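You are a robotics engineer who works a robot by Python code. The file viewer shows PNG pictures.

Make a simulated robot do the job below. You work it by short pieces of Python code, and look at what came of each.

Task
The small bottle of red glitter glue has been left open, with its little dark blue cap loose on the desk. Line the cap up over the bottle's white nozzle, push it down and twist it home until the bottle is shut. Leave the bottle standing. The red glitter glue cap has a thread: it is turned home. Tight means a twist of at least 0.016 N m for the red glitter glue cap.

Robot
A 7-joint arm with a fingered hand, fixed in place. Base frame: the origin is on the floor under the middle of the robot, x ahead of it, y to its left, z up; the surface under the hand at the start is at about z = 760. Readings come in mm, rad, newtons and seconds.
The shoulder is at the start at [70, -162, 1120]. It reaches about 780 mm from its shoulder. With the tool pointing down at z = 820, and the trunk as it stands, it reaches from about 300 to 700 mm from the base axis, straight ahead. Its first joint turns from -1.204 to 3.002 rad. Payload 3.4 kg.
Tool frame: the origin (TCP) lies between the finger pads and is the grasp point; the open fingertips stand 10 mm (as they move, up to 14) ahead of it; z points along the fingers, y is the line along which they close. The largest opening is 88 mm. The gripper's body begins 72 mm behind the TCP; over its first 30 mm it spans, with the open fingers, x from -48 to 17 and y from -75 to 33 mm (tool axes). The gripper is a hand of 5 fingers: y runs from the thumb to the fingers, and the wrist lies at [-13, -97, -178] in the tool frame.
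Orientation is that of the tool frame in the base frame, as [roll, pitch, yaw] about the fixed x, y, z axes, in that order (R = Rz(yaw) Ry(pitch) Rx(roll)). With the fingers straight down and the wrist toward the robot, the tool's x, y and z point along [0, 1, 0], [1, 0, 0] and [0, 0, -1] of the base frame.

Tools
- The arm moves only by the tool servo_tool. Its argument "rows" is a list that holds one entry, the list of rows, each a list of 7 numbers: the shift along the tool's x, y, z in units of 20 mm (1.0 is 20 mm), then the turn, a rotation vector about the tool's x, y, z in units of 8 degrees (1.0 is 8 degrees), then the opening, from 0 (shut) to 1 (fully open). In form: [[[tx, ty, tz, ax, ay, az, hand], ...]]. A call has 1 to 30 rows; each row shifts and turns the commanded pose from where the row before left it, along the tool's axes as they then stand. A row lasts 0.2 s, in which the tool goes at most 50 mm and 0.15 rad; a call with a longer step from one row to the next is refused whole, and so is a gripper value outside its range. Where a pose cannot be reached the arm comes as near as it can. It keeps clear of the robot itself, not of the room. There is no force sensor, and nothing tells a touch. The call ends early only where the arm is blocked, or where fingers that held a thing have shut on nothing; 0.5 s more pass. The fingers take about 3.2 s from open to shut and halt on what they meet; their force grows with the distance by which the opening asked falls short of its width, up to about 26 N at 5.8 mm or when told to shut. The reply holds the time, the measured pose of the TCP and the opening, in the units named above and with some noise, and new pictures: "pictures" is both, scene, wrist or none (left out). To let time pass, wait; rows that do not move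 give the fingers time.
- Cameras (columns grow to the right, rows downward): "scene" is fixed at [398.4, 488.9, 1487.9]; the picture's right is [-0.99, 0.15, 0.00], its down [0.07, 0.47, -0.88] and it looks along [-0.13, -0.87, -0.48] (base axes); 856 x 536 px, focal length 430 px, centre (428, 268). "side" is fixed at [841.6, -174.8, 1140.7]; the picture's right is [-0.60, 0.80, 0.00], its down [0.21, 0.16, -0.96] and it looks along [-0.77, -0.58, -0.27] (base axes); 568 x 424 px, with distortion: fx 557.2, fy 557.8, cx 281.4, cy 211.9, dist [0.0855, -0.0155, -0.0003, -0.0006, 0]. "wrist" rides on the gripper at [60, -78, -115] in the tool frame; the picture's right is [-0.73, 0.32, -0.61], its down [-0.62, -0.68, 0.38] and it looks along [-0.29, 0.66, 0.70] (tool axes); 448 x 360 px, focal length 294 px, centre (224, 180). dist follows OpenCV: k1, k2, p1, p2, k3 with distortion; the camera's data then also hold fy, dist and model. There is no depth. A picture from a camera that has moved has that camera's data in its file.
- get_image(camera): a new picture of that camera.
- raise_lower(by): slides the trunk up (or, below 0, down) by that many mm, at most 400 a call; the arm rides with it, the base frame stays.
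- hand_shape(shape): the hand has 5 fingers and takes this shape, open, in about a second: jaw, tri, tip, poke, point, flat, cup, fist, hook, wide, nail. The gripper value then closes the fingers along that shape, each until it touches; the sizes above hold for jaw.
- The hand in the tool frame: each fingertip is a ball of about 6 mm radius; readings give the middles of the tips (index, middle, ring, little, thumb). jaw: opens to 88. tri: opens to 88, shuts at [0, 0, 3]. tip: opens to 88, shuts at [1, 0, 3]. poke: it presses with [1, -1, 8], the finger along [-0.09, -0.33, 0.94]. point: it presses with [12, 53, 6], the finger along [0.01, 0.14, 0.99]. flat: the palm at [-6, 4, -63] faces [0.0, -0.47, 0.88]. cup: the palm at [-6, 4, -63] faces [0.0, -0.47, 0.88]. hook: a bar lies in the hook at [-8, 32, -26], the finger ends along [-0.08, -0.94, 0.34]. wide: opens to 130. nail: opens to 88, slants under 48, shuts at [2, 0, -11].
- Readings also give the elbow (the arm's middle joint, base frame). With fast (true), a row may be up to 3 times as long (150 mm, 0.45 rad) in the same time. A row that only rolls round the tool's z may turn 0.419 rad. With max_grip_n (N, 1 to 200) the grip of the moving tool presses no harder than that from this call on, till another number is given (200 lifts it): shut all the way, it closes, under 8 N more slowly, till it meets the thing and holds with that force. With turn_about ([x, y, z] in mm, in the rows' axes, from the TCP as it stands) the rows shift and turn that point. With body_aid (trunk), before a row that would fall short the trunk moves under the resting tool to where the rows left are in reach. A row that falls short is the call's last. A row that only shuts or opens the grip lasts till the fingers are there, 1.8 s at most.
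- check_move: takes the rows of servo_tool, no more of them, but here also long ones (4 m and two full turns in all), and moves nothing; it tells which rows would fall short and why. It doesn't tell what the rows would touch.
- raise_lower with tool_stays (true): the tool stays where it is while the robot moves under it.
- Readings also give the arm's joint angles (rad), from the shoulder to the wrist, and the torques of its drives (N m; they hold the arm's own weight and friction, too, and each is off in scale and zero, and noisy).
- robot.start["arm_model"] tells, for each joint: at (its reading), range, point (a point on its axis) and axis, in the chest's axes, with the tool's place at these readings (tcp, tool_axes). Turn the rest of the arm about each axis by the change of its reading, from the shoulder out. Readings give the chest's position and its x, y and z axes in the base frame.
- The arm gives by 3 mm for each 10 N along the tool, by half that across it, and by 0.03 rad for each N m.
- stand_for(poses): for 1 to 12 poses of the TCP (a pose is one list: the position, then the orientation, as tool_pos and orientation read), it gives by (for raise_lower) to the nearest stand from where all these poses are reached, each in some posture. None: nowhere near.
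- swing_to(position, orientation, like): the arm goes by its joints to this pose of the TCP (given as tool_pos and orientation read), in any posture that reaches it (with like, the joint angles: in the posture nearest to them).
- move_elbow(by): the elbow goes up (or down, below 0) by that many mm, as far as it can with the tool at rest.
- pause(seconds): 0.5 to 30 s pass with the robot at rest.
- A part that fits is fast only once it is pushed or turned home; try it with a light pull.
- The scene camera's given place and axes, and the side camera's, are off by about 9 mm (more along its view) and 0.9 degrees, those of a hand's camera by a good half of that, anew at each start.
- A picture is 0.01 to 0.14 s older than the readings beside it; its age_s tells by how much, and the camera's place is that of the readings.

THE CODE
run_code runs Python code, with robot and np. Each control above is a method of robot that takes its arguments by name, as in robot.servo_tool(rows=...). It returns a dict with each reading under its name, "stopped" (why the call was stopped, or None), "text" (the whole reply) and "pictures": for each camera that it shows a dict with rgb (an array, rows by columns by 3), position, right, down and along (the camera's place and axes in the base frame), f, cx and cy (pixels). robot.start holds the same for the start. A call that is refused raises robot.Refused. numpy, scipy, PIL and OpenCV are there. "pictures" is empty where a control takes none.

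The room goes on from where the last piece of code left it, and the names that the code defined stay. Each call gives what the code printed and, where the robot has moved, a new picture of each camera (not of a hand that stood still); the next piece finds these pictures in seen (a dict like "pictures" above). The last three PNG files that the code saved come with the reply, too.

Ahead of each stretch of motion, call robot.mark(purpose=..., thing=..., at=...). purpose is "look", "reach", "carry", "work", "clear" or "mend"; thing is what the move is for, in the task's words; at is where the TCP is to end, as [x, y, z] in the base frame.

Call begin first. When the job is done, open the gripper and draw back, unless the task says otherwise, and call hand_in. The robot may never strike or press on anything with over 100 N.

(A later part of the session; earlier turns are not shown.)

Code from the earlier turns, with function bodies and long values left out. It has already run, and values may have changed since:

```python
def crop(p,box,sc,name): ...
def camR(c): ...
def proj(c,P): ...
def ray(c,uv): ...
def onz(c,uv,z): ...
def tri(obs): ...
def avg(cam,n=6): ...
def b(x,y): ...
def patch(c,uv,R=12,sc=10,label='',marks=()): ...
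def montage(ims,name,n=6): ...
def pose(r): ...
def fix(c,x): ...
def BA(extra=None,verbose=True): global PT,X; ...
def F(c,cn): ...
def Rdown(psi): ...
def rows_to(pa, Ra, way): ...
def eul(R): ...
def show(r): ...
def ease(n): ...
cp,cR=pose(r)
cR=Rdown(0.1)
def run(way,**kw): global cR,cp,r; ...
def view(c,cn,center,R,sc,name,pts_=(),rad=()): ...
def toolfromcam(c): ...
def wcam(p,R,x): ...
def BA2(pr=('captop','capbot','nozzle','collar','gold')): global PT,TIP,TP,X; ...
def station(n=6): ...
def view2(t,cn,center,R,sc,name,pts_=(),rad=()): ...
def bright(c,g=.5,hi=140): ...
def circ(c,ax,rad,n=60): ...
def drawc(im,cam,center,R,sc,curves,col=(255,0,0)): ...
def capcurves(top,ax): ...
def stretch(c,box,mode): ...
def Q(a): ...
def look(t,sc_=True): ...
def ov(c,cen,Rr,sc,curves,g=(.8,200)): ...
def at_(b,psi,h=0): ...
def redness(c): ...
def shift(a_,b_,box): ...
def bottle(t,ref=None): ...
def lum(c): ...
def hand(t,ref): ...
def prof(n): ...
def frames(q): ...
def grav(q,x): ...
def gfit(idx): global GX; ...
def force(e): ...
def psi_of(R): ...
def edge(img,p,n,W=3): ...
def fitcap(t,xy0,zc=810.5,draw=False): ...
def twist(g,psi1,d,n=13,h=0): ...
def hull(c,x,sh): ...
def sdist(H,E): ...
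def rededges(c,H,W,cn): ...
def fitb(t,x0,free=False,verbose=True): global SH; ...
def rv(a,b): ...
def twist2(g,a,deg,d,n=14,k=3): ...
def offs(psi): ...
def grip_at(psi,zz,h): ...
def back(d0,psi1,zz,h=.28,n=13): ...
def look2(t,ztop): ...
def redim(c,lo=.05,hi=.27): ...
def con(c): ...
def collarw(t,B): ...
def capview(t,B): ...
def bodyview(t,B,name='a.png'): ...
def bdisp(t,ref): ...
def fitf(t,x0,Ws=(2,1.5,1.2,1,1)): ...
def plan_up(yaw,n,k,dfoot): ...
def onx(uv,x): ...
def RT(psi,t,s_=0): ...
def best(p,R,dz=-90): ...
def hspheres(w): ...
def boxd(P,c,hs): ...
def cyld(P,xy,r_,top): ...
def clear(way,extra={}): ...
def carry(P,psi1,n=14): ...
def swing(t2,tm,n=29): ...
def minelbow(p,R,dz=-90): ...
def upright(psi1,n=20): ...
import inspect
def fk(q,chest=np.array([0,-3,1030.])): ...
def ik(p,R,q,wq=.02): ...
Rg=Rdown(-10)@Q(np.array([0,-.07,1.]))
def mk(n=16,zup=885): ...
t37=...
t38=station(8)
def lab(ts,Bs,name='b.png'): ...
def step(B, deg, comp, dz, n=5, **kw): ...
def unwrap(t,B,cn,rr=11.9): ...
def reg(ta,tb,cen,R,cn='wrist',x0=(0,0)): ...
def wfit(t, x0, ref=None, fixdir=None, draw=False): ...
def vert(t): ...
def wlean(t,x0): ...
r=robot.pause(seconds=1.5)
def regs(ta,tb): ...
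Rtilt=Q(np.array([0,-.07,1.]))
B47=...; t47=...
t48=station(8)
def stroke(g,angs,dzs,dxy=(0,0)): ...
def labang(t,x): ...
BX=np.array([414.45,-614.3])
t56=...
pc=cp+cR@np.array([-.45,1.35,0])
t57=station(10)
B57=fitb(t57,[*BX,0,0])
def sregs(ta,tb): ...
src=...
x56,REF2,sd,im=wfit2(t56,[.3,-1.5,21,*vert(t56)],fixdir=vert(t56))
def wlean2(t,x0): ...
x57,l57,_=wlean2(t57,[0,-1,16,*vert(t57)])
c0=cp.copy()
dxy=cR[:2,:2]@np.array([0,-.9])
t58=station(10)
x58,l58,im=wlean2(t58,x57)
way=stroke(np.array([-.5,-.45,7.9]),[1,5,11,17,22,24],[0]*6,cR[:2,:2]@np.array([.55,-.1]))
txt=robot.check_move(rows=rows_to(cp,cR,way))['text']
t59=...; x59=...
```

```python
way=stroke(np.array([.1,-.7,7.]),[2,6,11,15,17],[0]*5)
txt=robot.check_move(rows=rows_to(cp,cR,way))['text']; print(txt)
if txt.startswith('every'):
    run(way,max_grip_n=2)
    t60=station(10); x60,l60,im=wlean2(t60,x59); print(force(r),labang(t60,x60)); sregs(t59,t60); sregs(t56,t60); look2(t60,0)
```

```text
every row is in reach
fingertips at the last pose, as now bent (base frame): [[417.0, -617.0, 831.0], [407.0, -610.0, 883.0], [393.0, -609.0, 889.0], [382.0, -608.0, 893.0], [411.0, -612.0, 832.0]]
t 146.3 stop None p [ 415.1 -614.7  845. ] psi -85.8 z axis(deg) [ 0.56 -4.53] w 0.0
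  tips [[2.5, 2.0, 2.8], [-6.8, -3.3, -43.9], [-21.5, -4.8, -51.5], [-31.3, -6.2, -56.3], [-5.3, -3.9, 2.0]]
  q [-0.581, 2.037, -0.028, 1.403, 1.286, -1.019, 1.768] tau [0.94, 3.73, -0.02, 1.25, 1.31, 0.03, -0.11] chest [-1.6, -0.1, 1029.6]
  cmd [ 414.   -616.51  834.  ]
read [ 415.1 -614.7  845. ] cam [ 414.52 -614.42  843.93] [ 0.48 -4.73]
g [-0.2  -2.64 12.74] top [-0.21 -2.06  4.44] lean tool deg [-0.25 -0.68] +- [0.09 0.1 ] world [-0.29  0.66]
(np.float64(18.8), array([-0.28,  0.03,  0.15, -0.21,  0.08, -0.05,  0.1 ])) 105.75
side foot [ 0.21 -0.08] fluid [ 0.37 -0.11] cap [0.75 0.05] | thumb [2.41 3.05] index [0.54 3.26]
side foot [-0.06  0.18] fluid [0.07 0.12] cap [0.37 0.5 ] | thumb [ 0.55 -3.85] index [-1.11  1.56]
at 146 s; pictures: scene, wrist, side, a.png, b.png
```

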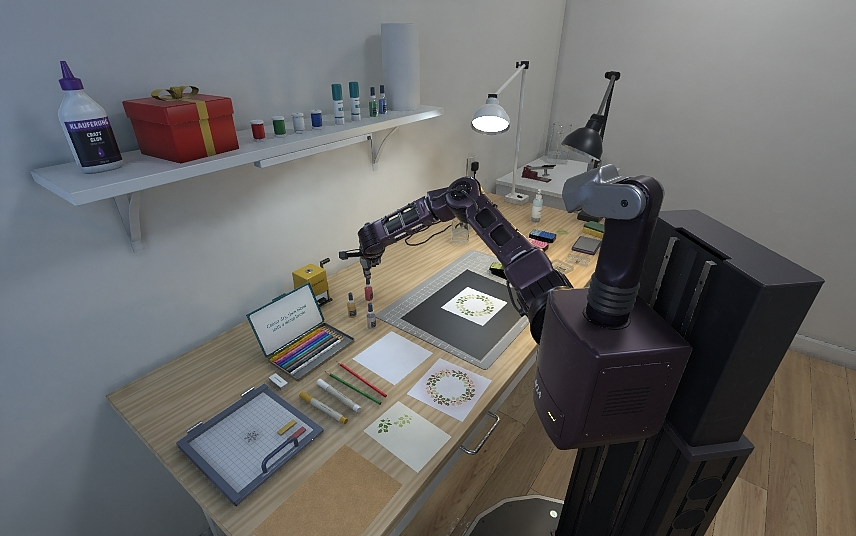

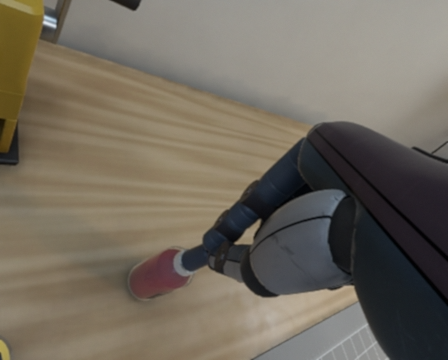

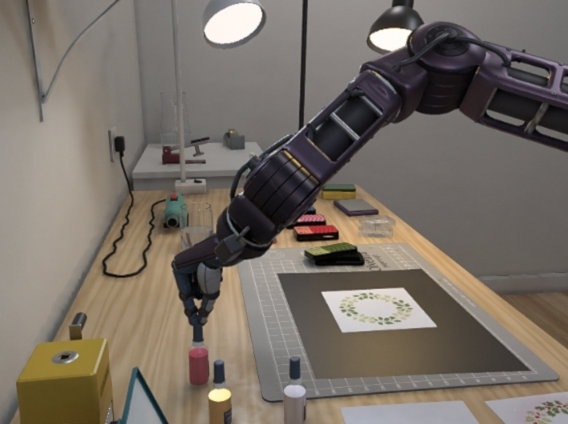

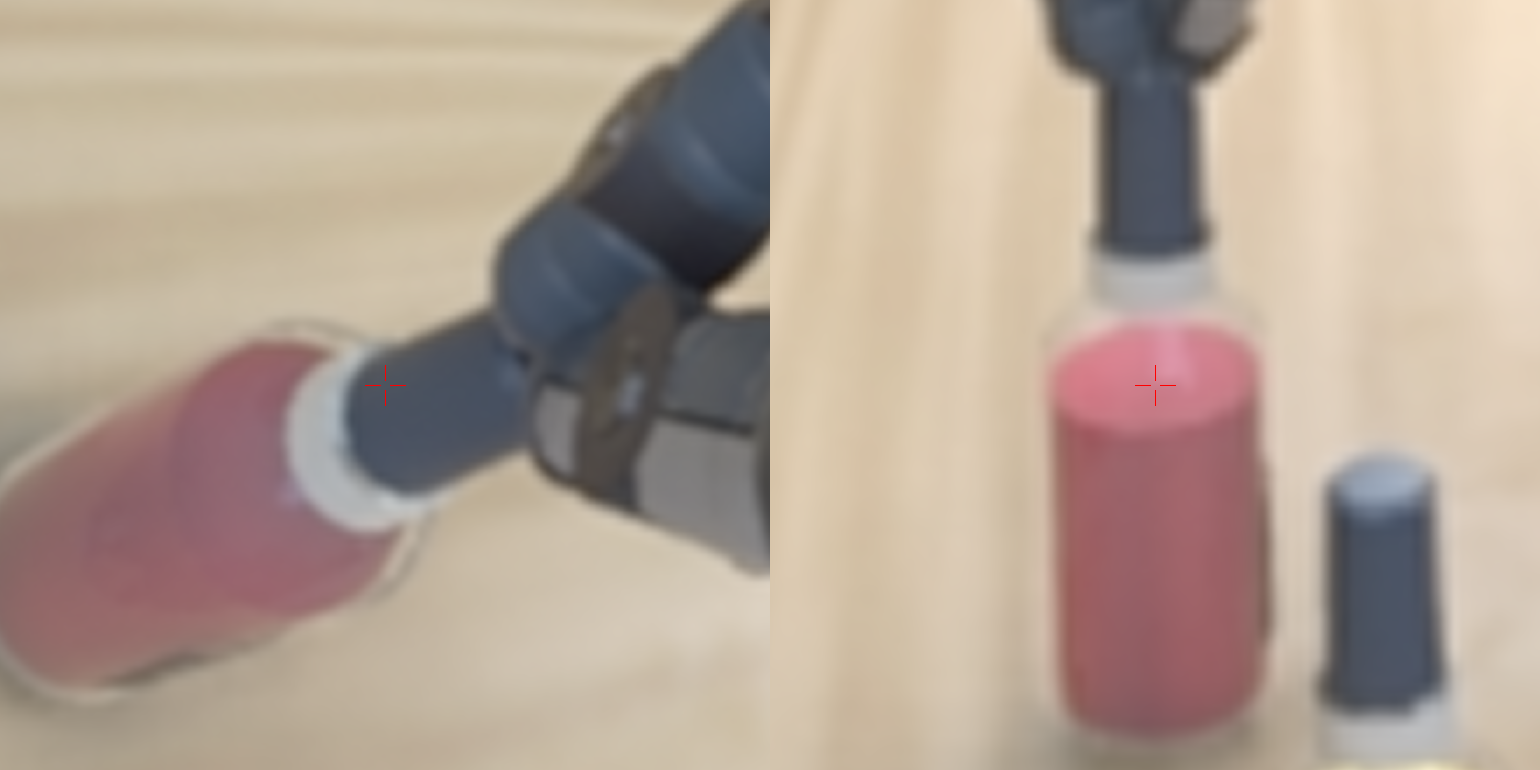

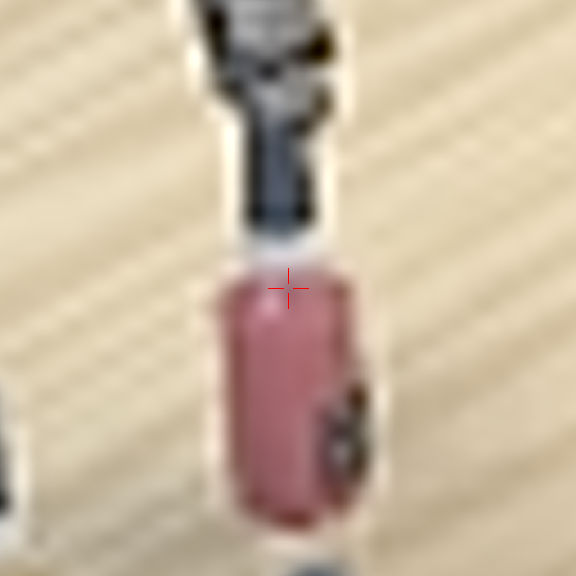

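```python
way=stroke(np.array([-.5,-1.5,7.]),[2,7,13,18,20],[0]*5,cR[:2,:2]@np.array([.3,.6]))
txt=robot.check_move(rows=rows_to(cp,cR,way))['text']; print(txt)
if txt.startswith('every'):
    run(way)
    t61=station(10); x61,l61,im=wlean2(t61,x59); print(force(r),labang(t61,x61)); sregs(t60,t61); sregs(t56,t61); look2(t61,0); lab([t56,t59,t60,t61],[0]*4,'c.png')
```

```text
every row is in reach
fingertips at the last pose, as now bent (base frame): [[415.0, -618.0, 831.0], [409.0, -608.0, 878.0], [396.0, -601.0, 885.0], [387.0, -597.0, 890.0], [410.0, -610.0, 832.0]]
t 147.7 stop None p [ 414.4 -614.8  844.2] psi -105.8 z axis(deg) [-0.94 -3.94] w 0.0
  tips [[2.5, 2.0, 2.8], [-6.8, -3.3, -43.9], [-21.5, -5.7, -50.3], [-30.6, -6.2, -55.0], [-6.1, -3.1, 0.8]]
  q [-0.808, 2.133, 0.112, 1.223, 1.494, -1.196, 1.93] tau [2.5, 3.1, 0.86, 1.2, 1.49, 0.2, -0.22] chest [-1.6, -0.4, 1029.6]
  cmd [ 413.97 -617.22  834.  ]
read [ 414.4 -614.8  844.2] cam [ 414.02 -614.85  844.74] [-1.01 -4.21]
g [-1.06 -1.82 14.32] top [-1.18 -1.27  6.02] lean tool deg [-0.97 -0.43] +- [0.08 0.09] world [-0.82  0.67]
(np.float64(18.8), array([-0.16,  0.31,  0.23, -0.11,  0.16, -0.13, -0.01])) 123.0
side foot [ 0.17 -0.08] fluid [ 0.3  -0.03] cap [ 0.33 -0.42] | thumb [2.34 0.48] index [0.29 0.23]
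side foot [0.18 0.13] fluid [0.35 0.09] cap [0.7  0.11] | thumb [4.92 3.94] index [-0.95  1.89]
at 148 s; pictures: scene, wrist, side, a.png, b.png, c.png
```

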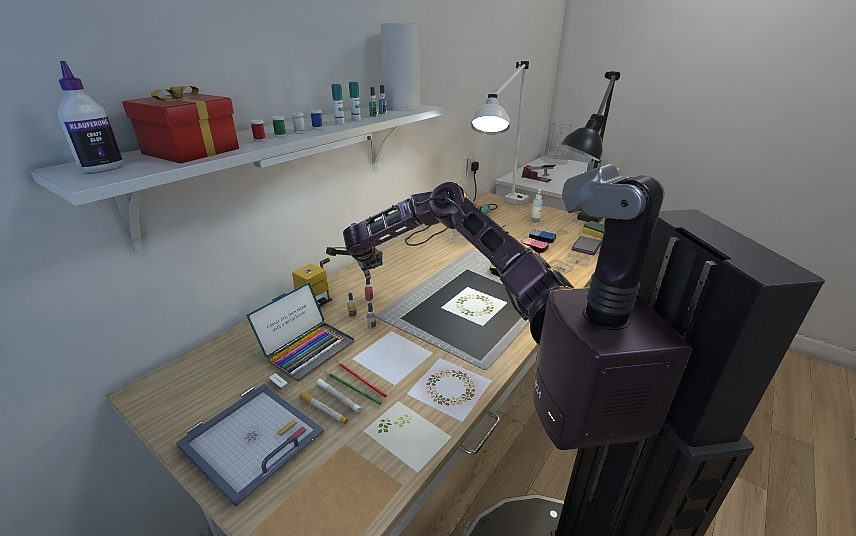

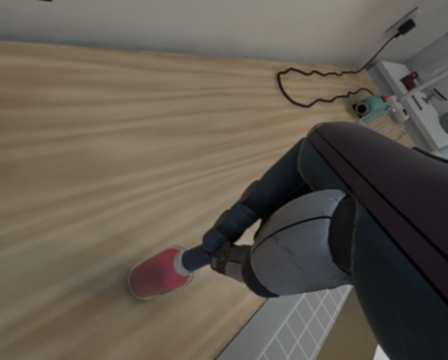

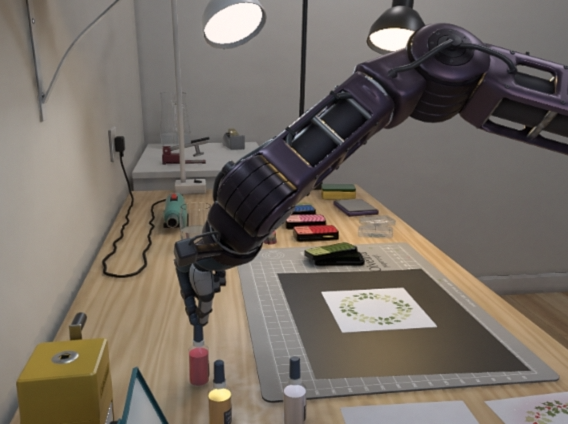

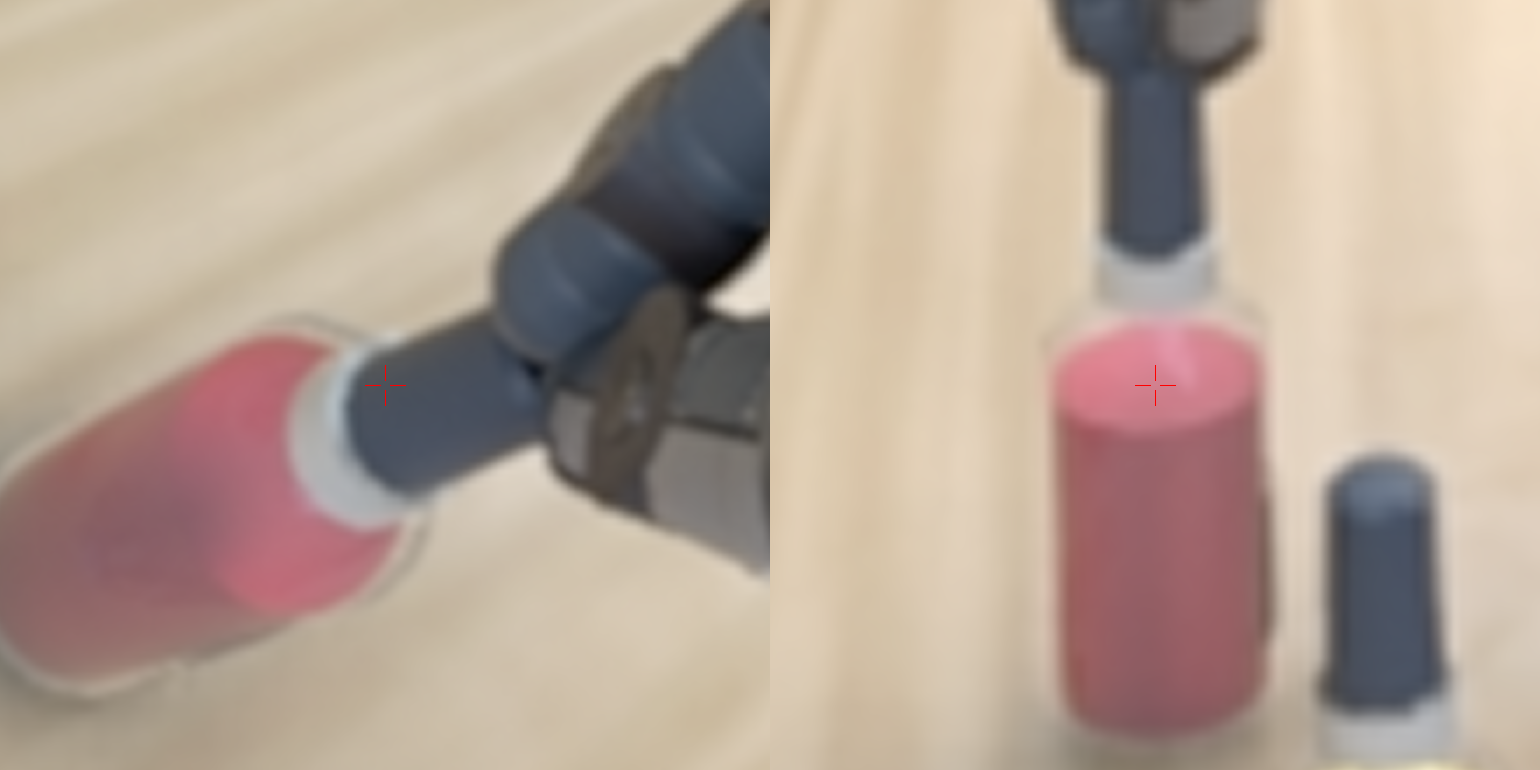

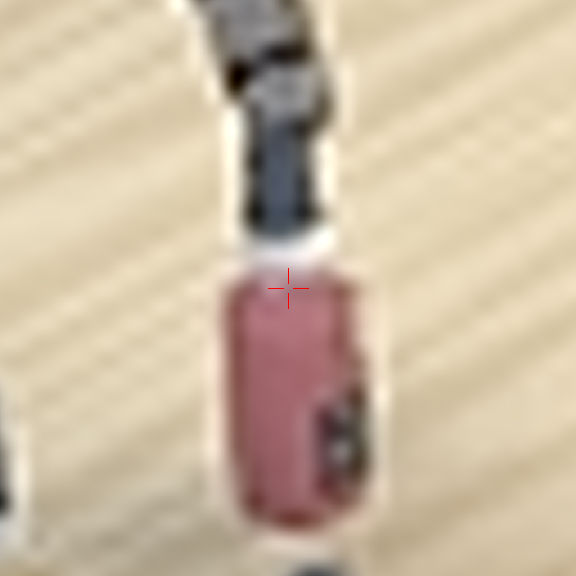

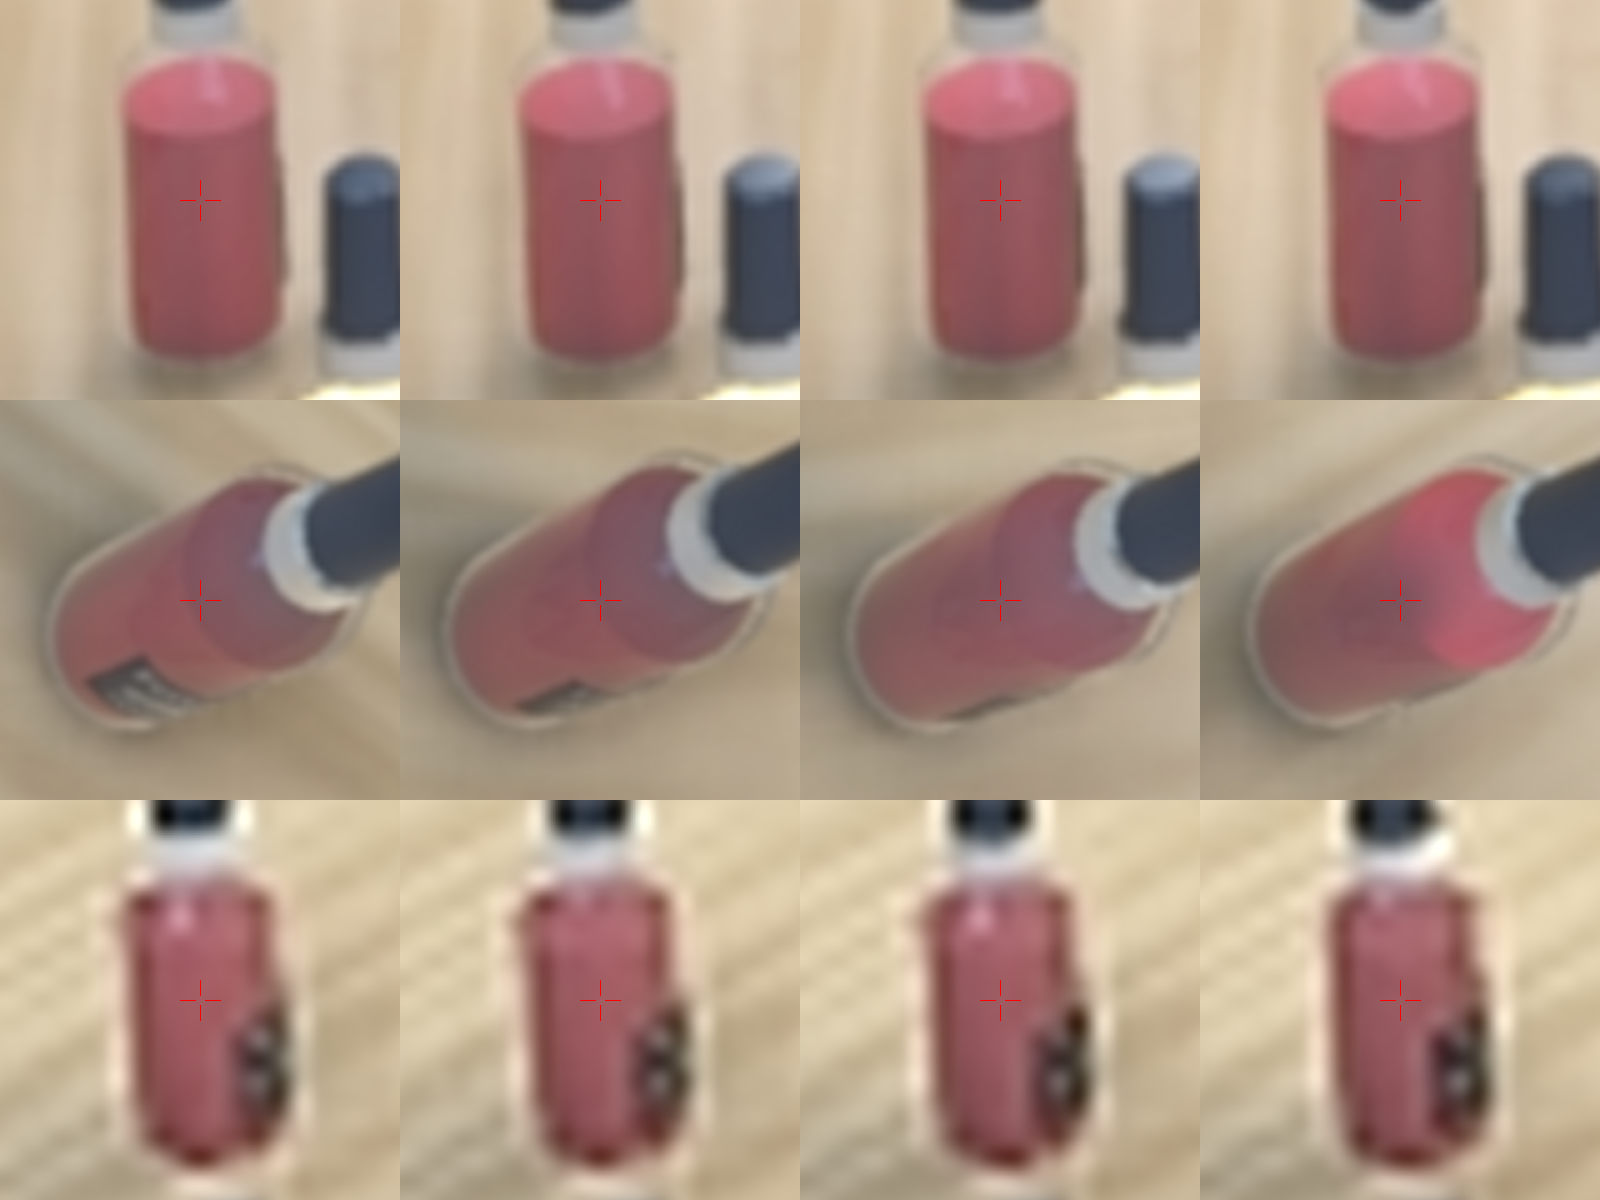

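```python
c0=cp.copy(); dxy=cR[:2,:2]@np.array([.3,.4])
run([(c0+np.r_[dxy*u,7*u],cR,0) for u in(.15,.4,.65,.87,1)])
t62=station(10); x62,l62,im=wlean2(t62,x59); print(force(r),labang(t62,x62)); sregs(t61,t62); look2(t62,0); lab([t56,t61,t62],[0]*3,'c.png')
```

```text
t 148.7 stop None p [ 414.3 -615.1  844.7] psi -105.9 z axis(deg) [-1.14 -4.  ] w 0.0
  tips [[2.5, 2.0, 2.8], [-6.8, -3.3, -43.9], [-21.5, -5.7, -50.3], [-30.6, -6.2, -55.0], [-4.9, -3.4, 2.1]]
  q [-0.799, 2.133, 0.108, 1.227, 1.496, -1.203, 1.929] tau [6.78, 6.8, 1.83, -0.58, 0.31, 0.11, -0.06] chest [-1.7, -1.8, 1029.4]
  cmd [ 414.15 -617.69  841.  ]
read [ 414.3 -615.1  844.7] cam [ 414.84 -614.71  844.51] [-1.26 -4.05]
g [-0.73 -2.06 14.69] top [-0.82 -1.51  6.39] lean tool deg [-0.63 -0.42] +- [0.09 0.1 ] world [-0.49  0.58]
(np.float64(7.6), array([ 0.28,  0.46, -0.12,  0.48,  0.05,  0.1 ,  0.05])) 122.0
side foot [ 0.2  -0.12] fluid [-0.03 -0.07] cap [ 0.04 -0.03] | thumb [-1.27  0.22] index [0.3  0.02]
at 149 s; pictures: scene, wrist, side, a.png, b.png, c.png
```

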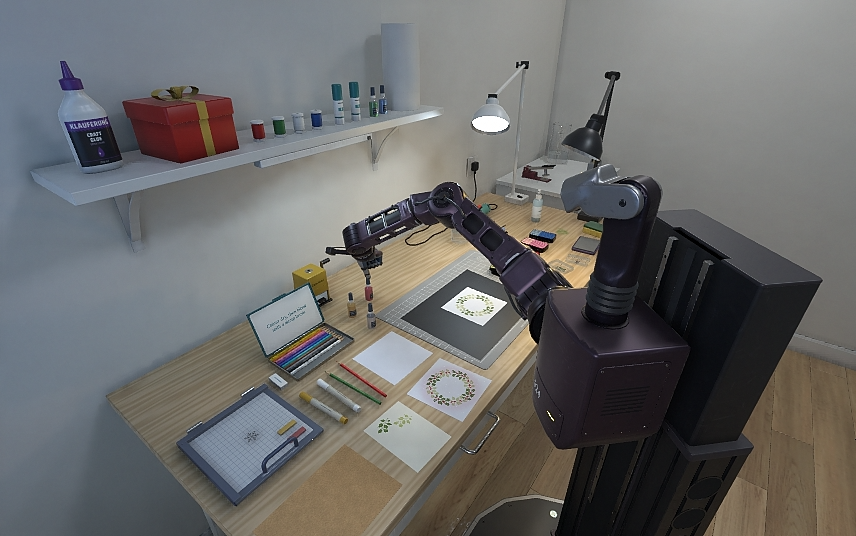

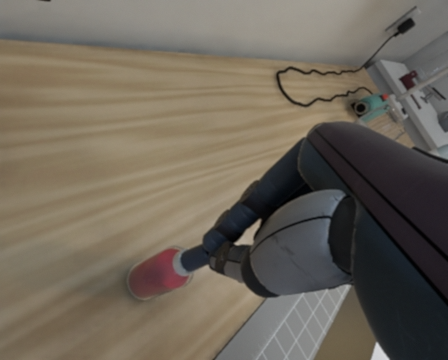

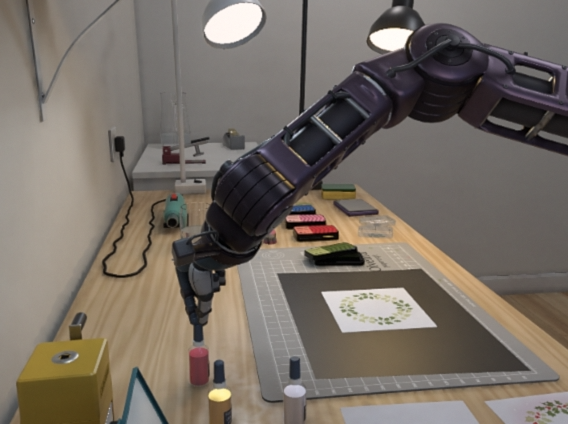

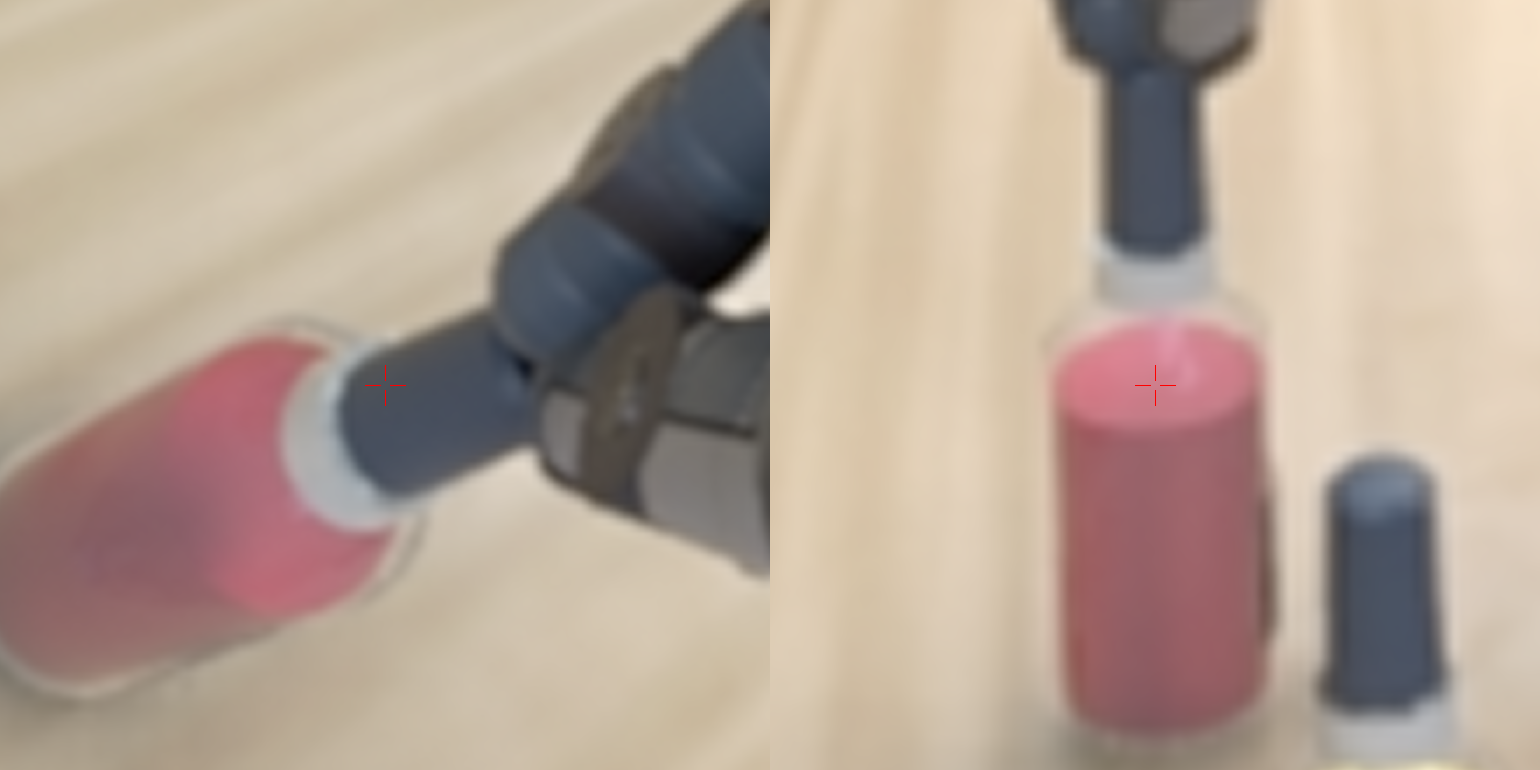

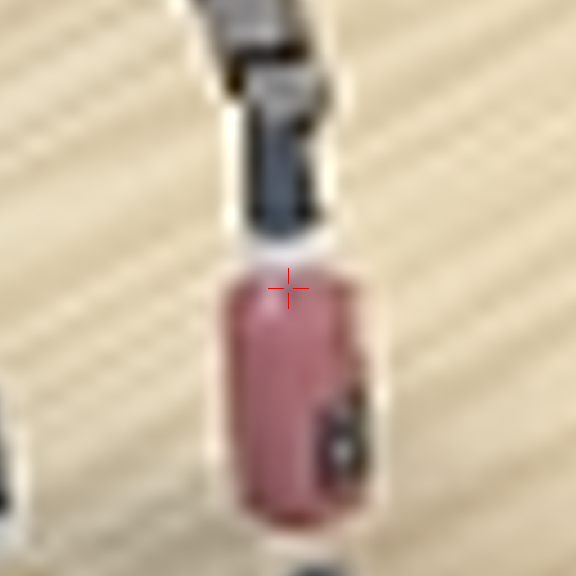

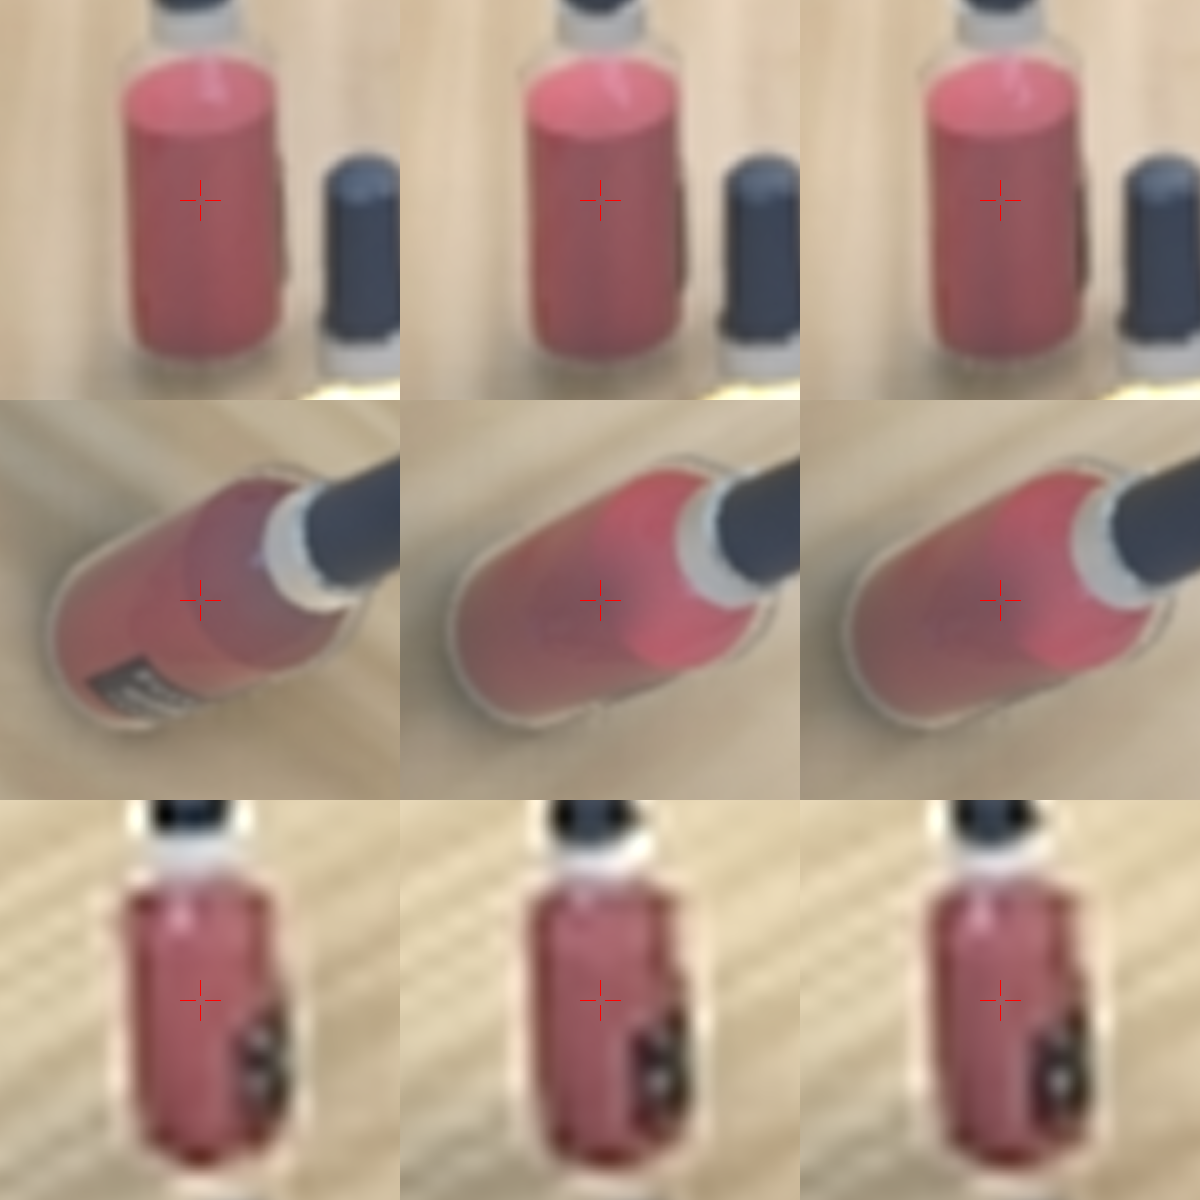

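```python
c0=cp.copy(); p1=np.r_[BX+[.55,-1.25],872.]
ps0=-106.; v=np.array([.15,.6,1,1,1,1,1,1,1,1,1,1,1,.5]); U=np.cumsum(v)/v.sum(); zs=[853,862,868,871]+[872]*10
way=[(c0+[0,0,dz],cR,0) for dz in(1.5,3,4.5,7)]+[(np.r_[c0[:2]+(p1[:2]-c0[:2])*u,z],Rdown(ps0+(-10-ps0)*u)@Rtilt,0 if i==0 else 1) for i,(u,z) in enumerate(zip(U,zs))]
steps=[round(float(np.linalg.norm(row[3:6])*8),1) for row in rows_to(cp,cR,way)[0]]; txt=robot.check_move(rows=rows_to(cp,cR,way))['text']; print(steps,txt,clear(way))
if txt.startswith('every') and max(steps)<8.5:
    robot.mark(purpose='clear',thing='dark blue cap',at=[float(x) for x in p1])
    run(way)
    t63=station(16); B63=fitb(t63,[*BX,0,0]); fitcap(t37,[412.5,-619.2]); fitcap(t47,[413.3,-614.1]); fitcap(t63,B63['foot'][:2]); print(collarw(t47,B47)); print(collarw(t63,B63))
    for t_ in(t37,t47,t63): print('gold',end=' '); fitcap(t_,[463,-533])
    montage([patch(bright(t_['C']['wrist'],.8,170),(150,280),R=48,sc=8) for t_ in(t47,t63)],'a.png',2); lab([t56,t62,t63],[0]*3,'c.png')
```

```text
[0.0, 0.0, 0.0, 0.0, 1.2, 4.7, 7.8, 7.8, 7.8, 7.8, 7.8, 7.8, 7.8, 7.8, 7.8, 7.8, 7.8, 3.9] every row is in reach
fingertips at the last pose, as now bent (base frame): [[418.0, -612.0, 869.0], [408.0, -619.0, 916.0], [402.0, -632.0, 921.0], [400.0, -641.0, 926.0], [410.0, -618.0, 870.0]] {'gold': 39, 'silver': 75, 'sharp': 47, 'crank': 50, 'lid': 68, 'wall': 129, 'desk': 82, 'ink': 343}
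t 152.9 stop None p [ 415.4 -613.3  872.4] psi -10.0 z axis(deg) [ 4.11 -0.61] w 80.9
  tips [[-1.0, 49.2, 2.4], [-6.8, -3.1, -39.6], [-20.9, -5.5, -45.4], [-29.7, -7.2, -51.2], [-0.3, -49.4, 1.3]]
  q [0.412, 1.71, -0.571, 1.215, 1.984, -0.784, -0.367] tau [5.2, 14.15, 5.2, -0.58, 0.12, 0.48, -0.03] chest [-1.4, -2.9, 1029.9]
  cmd [ 415.   -615.55  872.  ]
read [ 415.4 -613.3  872.4] cam [ 415.39 -612.92  870.46] [ 4.01 -0.74]
foot [ 414.42 -614.16  760.55] lean deg [-1.   -0.62] | grip pt in tool [-1.88 -4.25 41.34] axis in tool [ 0.74 -3.24] | hand [ 414.8  -613.31  871.1 ] hand-cmd [-0.2   2.24 -0.9 ] cost 78
fit [ 411.4  -619.26  817.6   838.63    6.9     5.89    4.3 ] rms 0.1 tool [ 0.16 -3.49 33.12]
fit [ 412.89 -613.99  817.54  838.62    6.9     5.89    4.3 ] rms 0.1 tool [-1.24 -4.12 33.23]
fit [ 413.85 -613.68  817.54  838.8     6.9     5.85    4.3 ] rms 0.1 tool [-0.86 -3.77 32.44]
[ 73.  84.  98. 112. 123. 129. 131. 132. 132. 132. 132. 132. 132. 134.
 136. 137. 137. 133. 123. 107.  89.  71.  58.  50.]
[ 71.  82.  95. 109. 120. 127. 131. 133. 133. 132. 131. 131. 131. 132.
 134. 136. 137. 136. 129. 117.  99.  80.  63.  51.]
gold fit [ 461.95 -534.4   817.27  838.44    6.9     5.88    4.3 ] rms 0.1 tool [92.56 31.34 35.39]
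gold fit [ 463.28 -533.7   817.26  838.46    6.9     5.88    4.3 ] rms 0.11 tool [86.58 31.47 36.  ]
gold fit [ 463.3  -533.05  817.21  838.49    6.9     5.91    4.3 ] rms 0.1 tool [87.13 30.82 35.31]
at 177 s; pictures: scene, wrist, side, a.png, c.png
```

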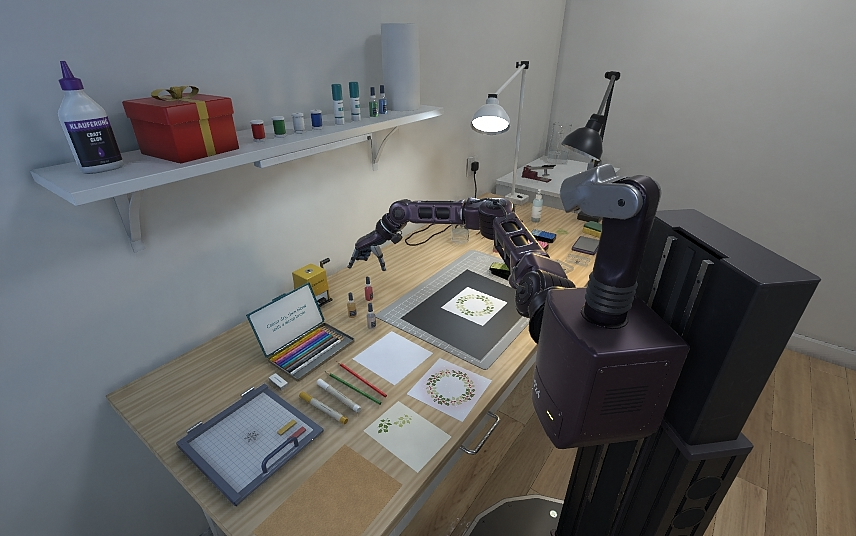

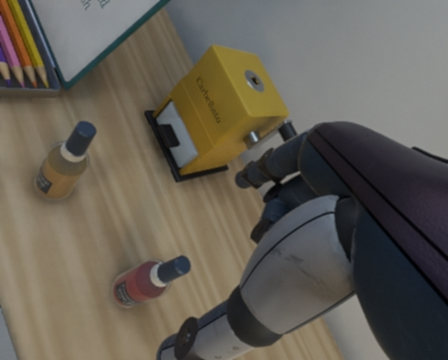

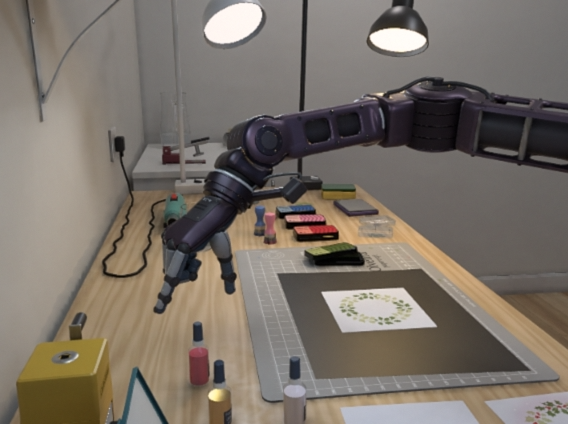

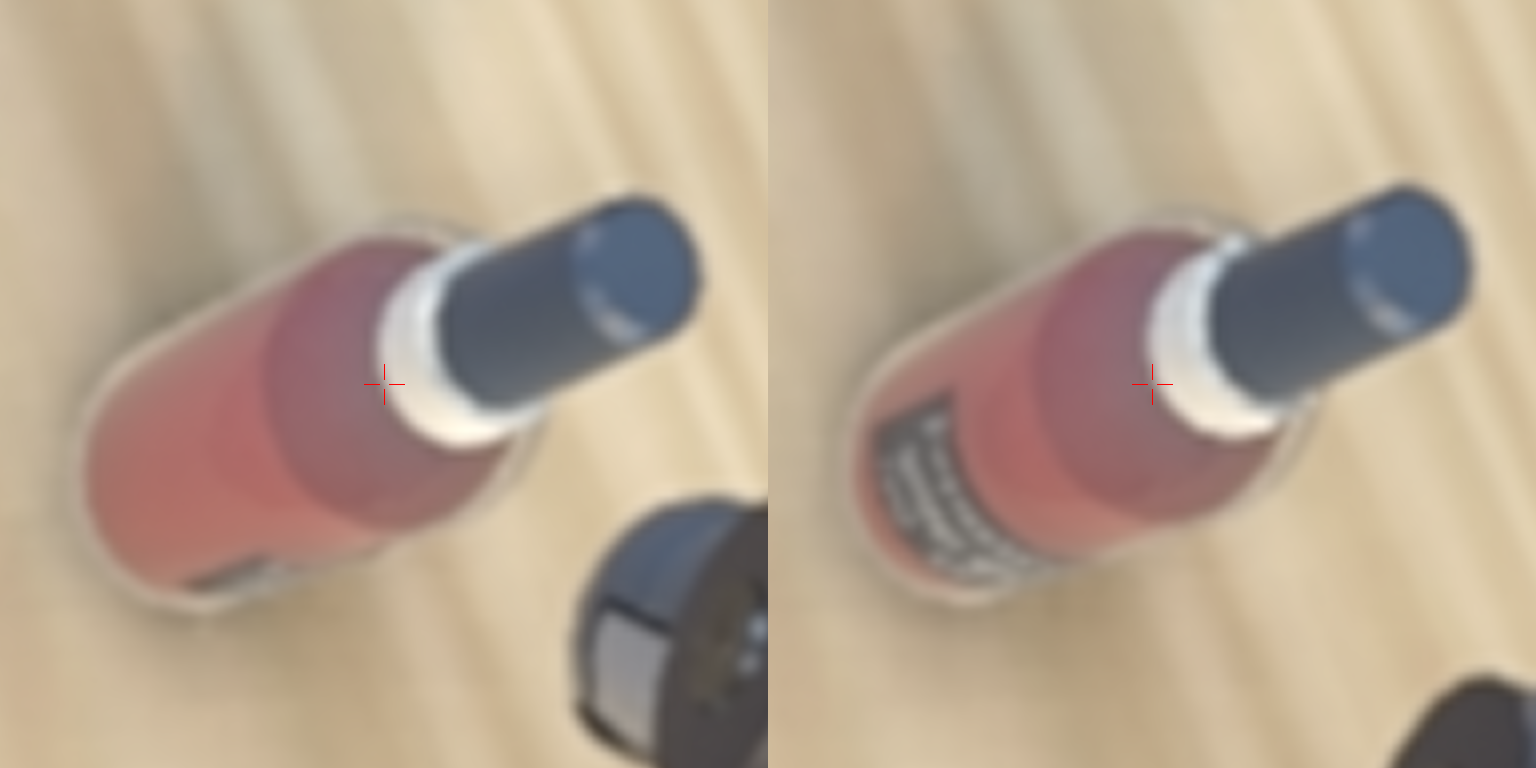

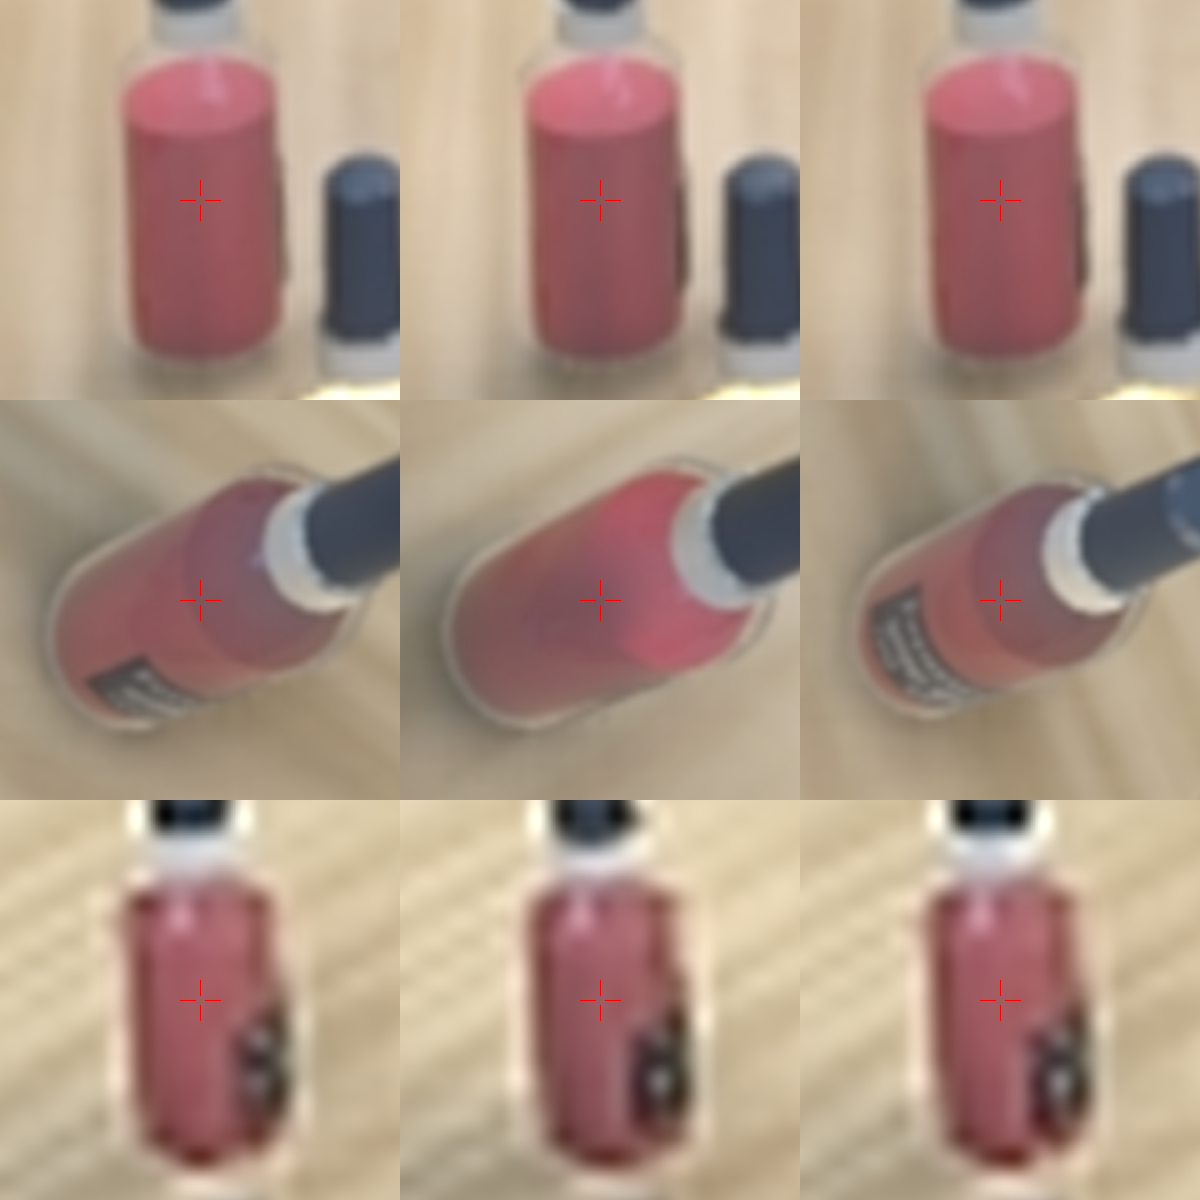

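```python
fr=[robot.get_image(camera='wrist')['pictures']['wrist'] for i in range(8)]
mk_=lambda f:{'C':{'wrist':{'rgbf':f['rgb'].astype(float)}}}
for f in fr[1:]:
    print('cap',reg(mk_(fr[0]),mk_(f),(180,265),12),'label',reg(mk_(fr[0]),mk_(f),(122,293),12),'gold',reg(mk_(fr[0]),mk_(f),(78,140),16),'index',reg(mk_(fr[0]),mk_(f),(250,172),14),'thumb',reg(mk_(fr[0]),mk_(f),(186,337),16),np.round(f['position'],2))
t64=station(10); B64=fitb(t64,[*BX,0,0]); fitcap(t64,B64['foot'][:2]); fitcap(t64,[463,-533]); print(collarw(t64,B64))
```

```text
cap [0.02 0.  ] label [0.   0.01] gold [-0.    0.01] index [-0.   -0.03] thumb [ 0.   -0.01] [ 341.2 -538.8  979.6]
cap [ 0.01 -0.  ] label [ 0.   -0.02] gold [-0.    0.01] index [-0.02 -0.02] thumb [ 0.   -0.03] [ 341.2 -538.8  979.6]
cap [0.02 0.  ] label [ 0.01 -0.01] gold [-0.    0.02] index [ 0.   -0.04] thumb [ 0. -0.] [ 341.2 -538.8  979.6]
cap [0.03 0.  ] label [0.02 0.  ] gold [0.   0.01] index [-0.   -0.03] thumb [-0.   -0.01] [ 341.2 -538.8  979.6]
cap [ 0.02 -0.  ] label [0.03 0.01] gold [-0.    0.02] index [-0.   -0.04] thumb [-0.   -0.02] [ 341.2 -538.8  979.6]
cap [ 0.02 -0.  ] label [ 0.03 -0.02] gold [ 0.04 -0.05] index [-0.   -0.03] thumb [-0.   -0.02] [ 341.2 -538.8  979.6]
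cap [ 0.04 -0.  ] label [ 0.03 -0.02] gold [ 0.04 -0.05] index [-0.   -0.03] thumb [-0.   -0.02] [ 341.2 -538.8  979.5]
read [ 415.4 -613.3  872.4] cam [ 415.39 -612.92  870.47] [ 4.01 -0.74]
foot [ 414.43 -614.2   760.55] lean deg [-1.03 -0.56] | grip pt in tool [-1.91 -4.16 41.34] axis in tool [ 0.69 -3.21] | hand [ 414.69 -613.22  871.08] hand-cmd [-0.31  2.33 -0.92] cost 79
fit [ 413.86 -613.7   817.57  838.8     6.9     5.86    4.3 ] rms 0.1 tool [-0.87 -3.76 32.45]
fit [ 463.3  -533.06  817.15  838.48    6.9     5.91    4.3 ] rms 0.11 tool [87.13 30.82 35.32]
[ 71.  82.  95. 109. 119. 127. 131. 132. 132. 131. 131. 130. 130. 131.
 133. 136. 137. 136. 130. 117. 100.  81.  64.  52.]
at 198 s; pictures: none, as the robot has not moved
```

```python
p2=np.array([414.2,-616.35,831.3])
robot.mark(purpose='mend',thing='dark blue cap: pinch it again to tighten it',at=[float(x) for x in p2])
run([(cp+(p2-cp)*u,Rg,.25) for u in ease(10)],max_grip_n=20)
t65=station(6); x65,_,_=wlean(t65,[.5,-.5,2,*vert(t65)]); fitcap(t65,BX); fitcap(t48,[413.3,-614.1]); fitcap(t38,[412.5,-619.2]); look2(t65,0); print(force(r),labang(t65,x65))
```

```text
t 201.0 stop None p [ 412.6 -613.4  831.6] psi -10.1 z axis(deg) [ 4.09 -0.73] w 22.4
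  tips [[0.6, 17.0, 2.5], [-5.8, -3.0, -38.7], [-20.9, -5.5, -45.4], [-31.5, -6.5, -50.9], [0.0, -18.0, 2.5]]
  q [0.403, 1.686, -0.679, 1.215, 2.04, -0.672, -0.415] tau [4.59, 13.71, 4.8, -1.15, 0.19, 0.48, -0.09] chest [-1.5, -2.9, 1029.9]
  cmd [ 414.2  -616.35  831.3 ]
read [ 412.6 -613.4  831.6] cam [ 414.31 -613.46  830.7 ] [ 4.07 -0.71]
g [-0.35 -0.42  1.98] lean tool deg [-0.27  0.1 ] +- [0.07 0.08] world [ 0.06 -0.28] sd pos [0.1  0.13 0.2 ]
fit [ 412.82 -613.63  817.14  838.03    6.9     5.85    4.3 ] rms 0.1 tool [-0.31 -0.09 -6.91]
fit [ 412.02 -613.85  815.58  838.19    6.9     5.61    4.3 ] rms 0.2 tool [ 1.24  0.5  -6.68]
fit [ 412.16 -618.77  815.76  838.12    6.9     5.93    4.3 ] rms 0.1 tool [ 0.63  0.03 -6.41]
(np.float64(0.0), array([-0.05, -0.05, -0.11, -0.22,  0.1 ,  0.05, -0.04])) 22.5
at 201 s; pictures: scene, wrist, side, a.png, b.png
```

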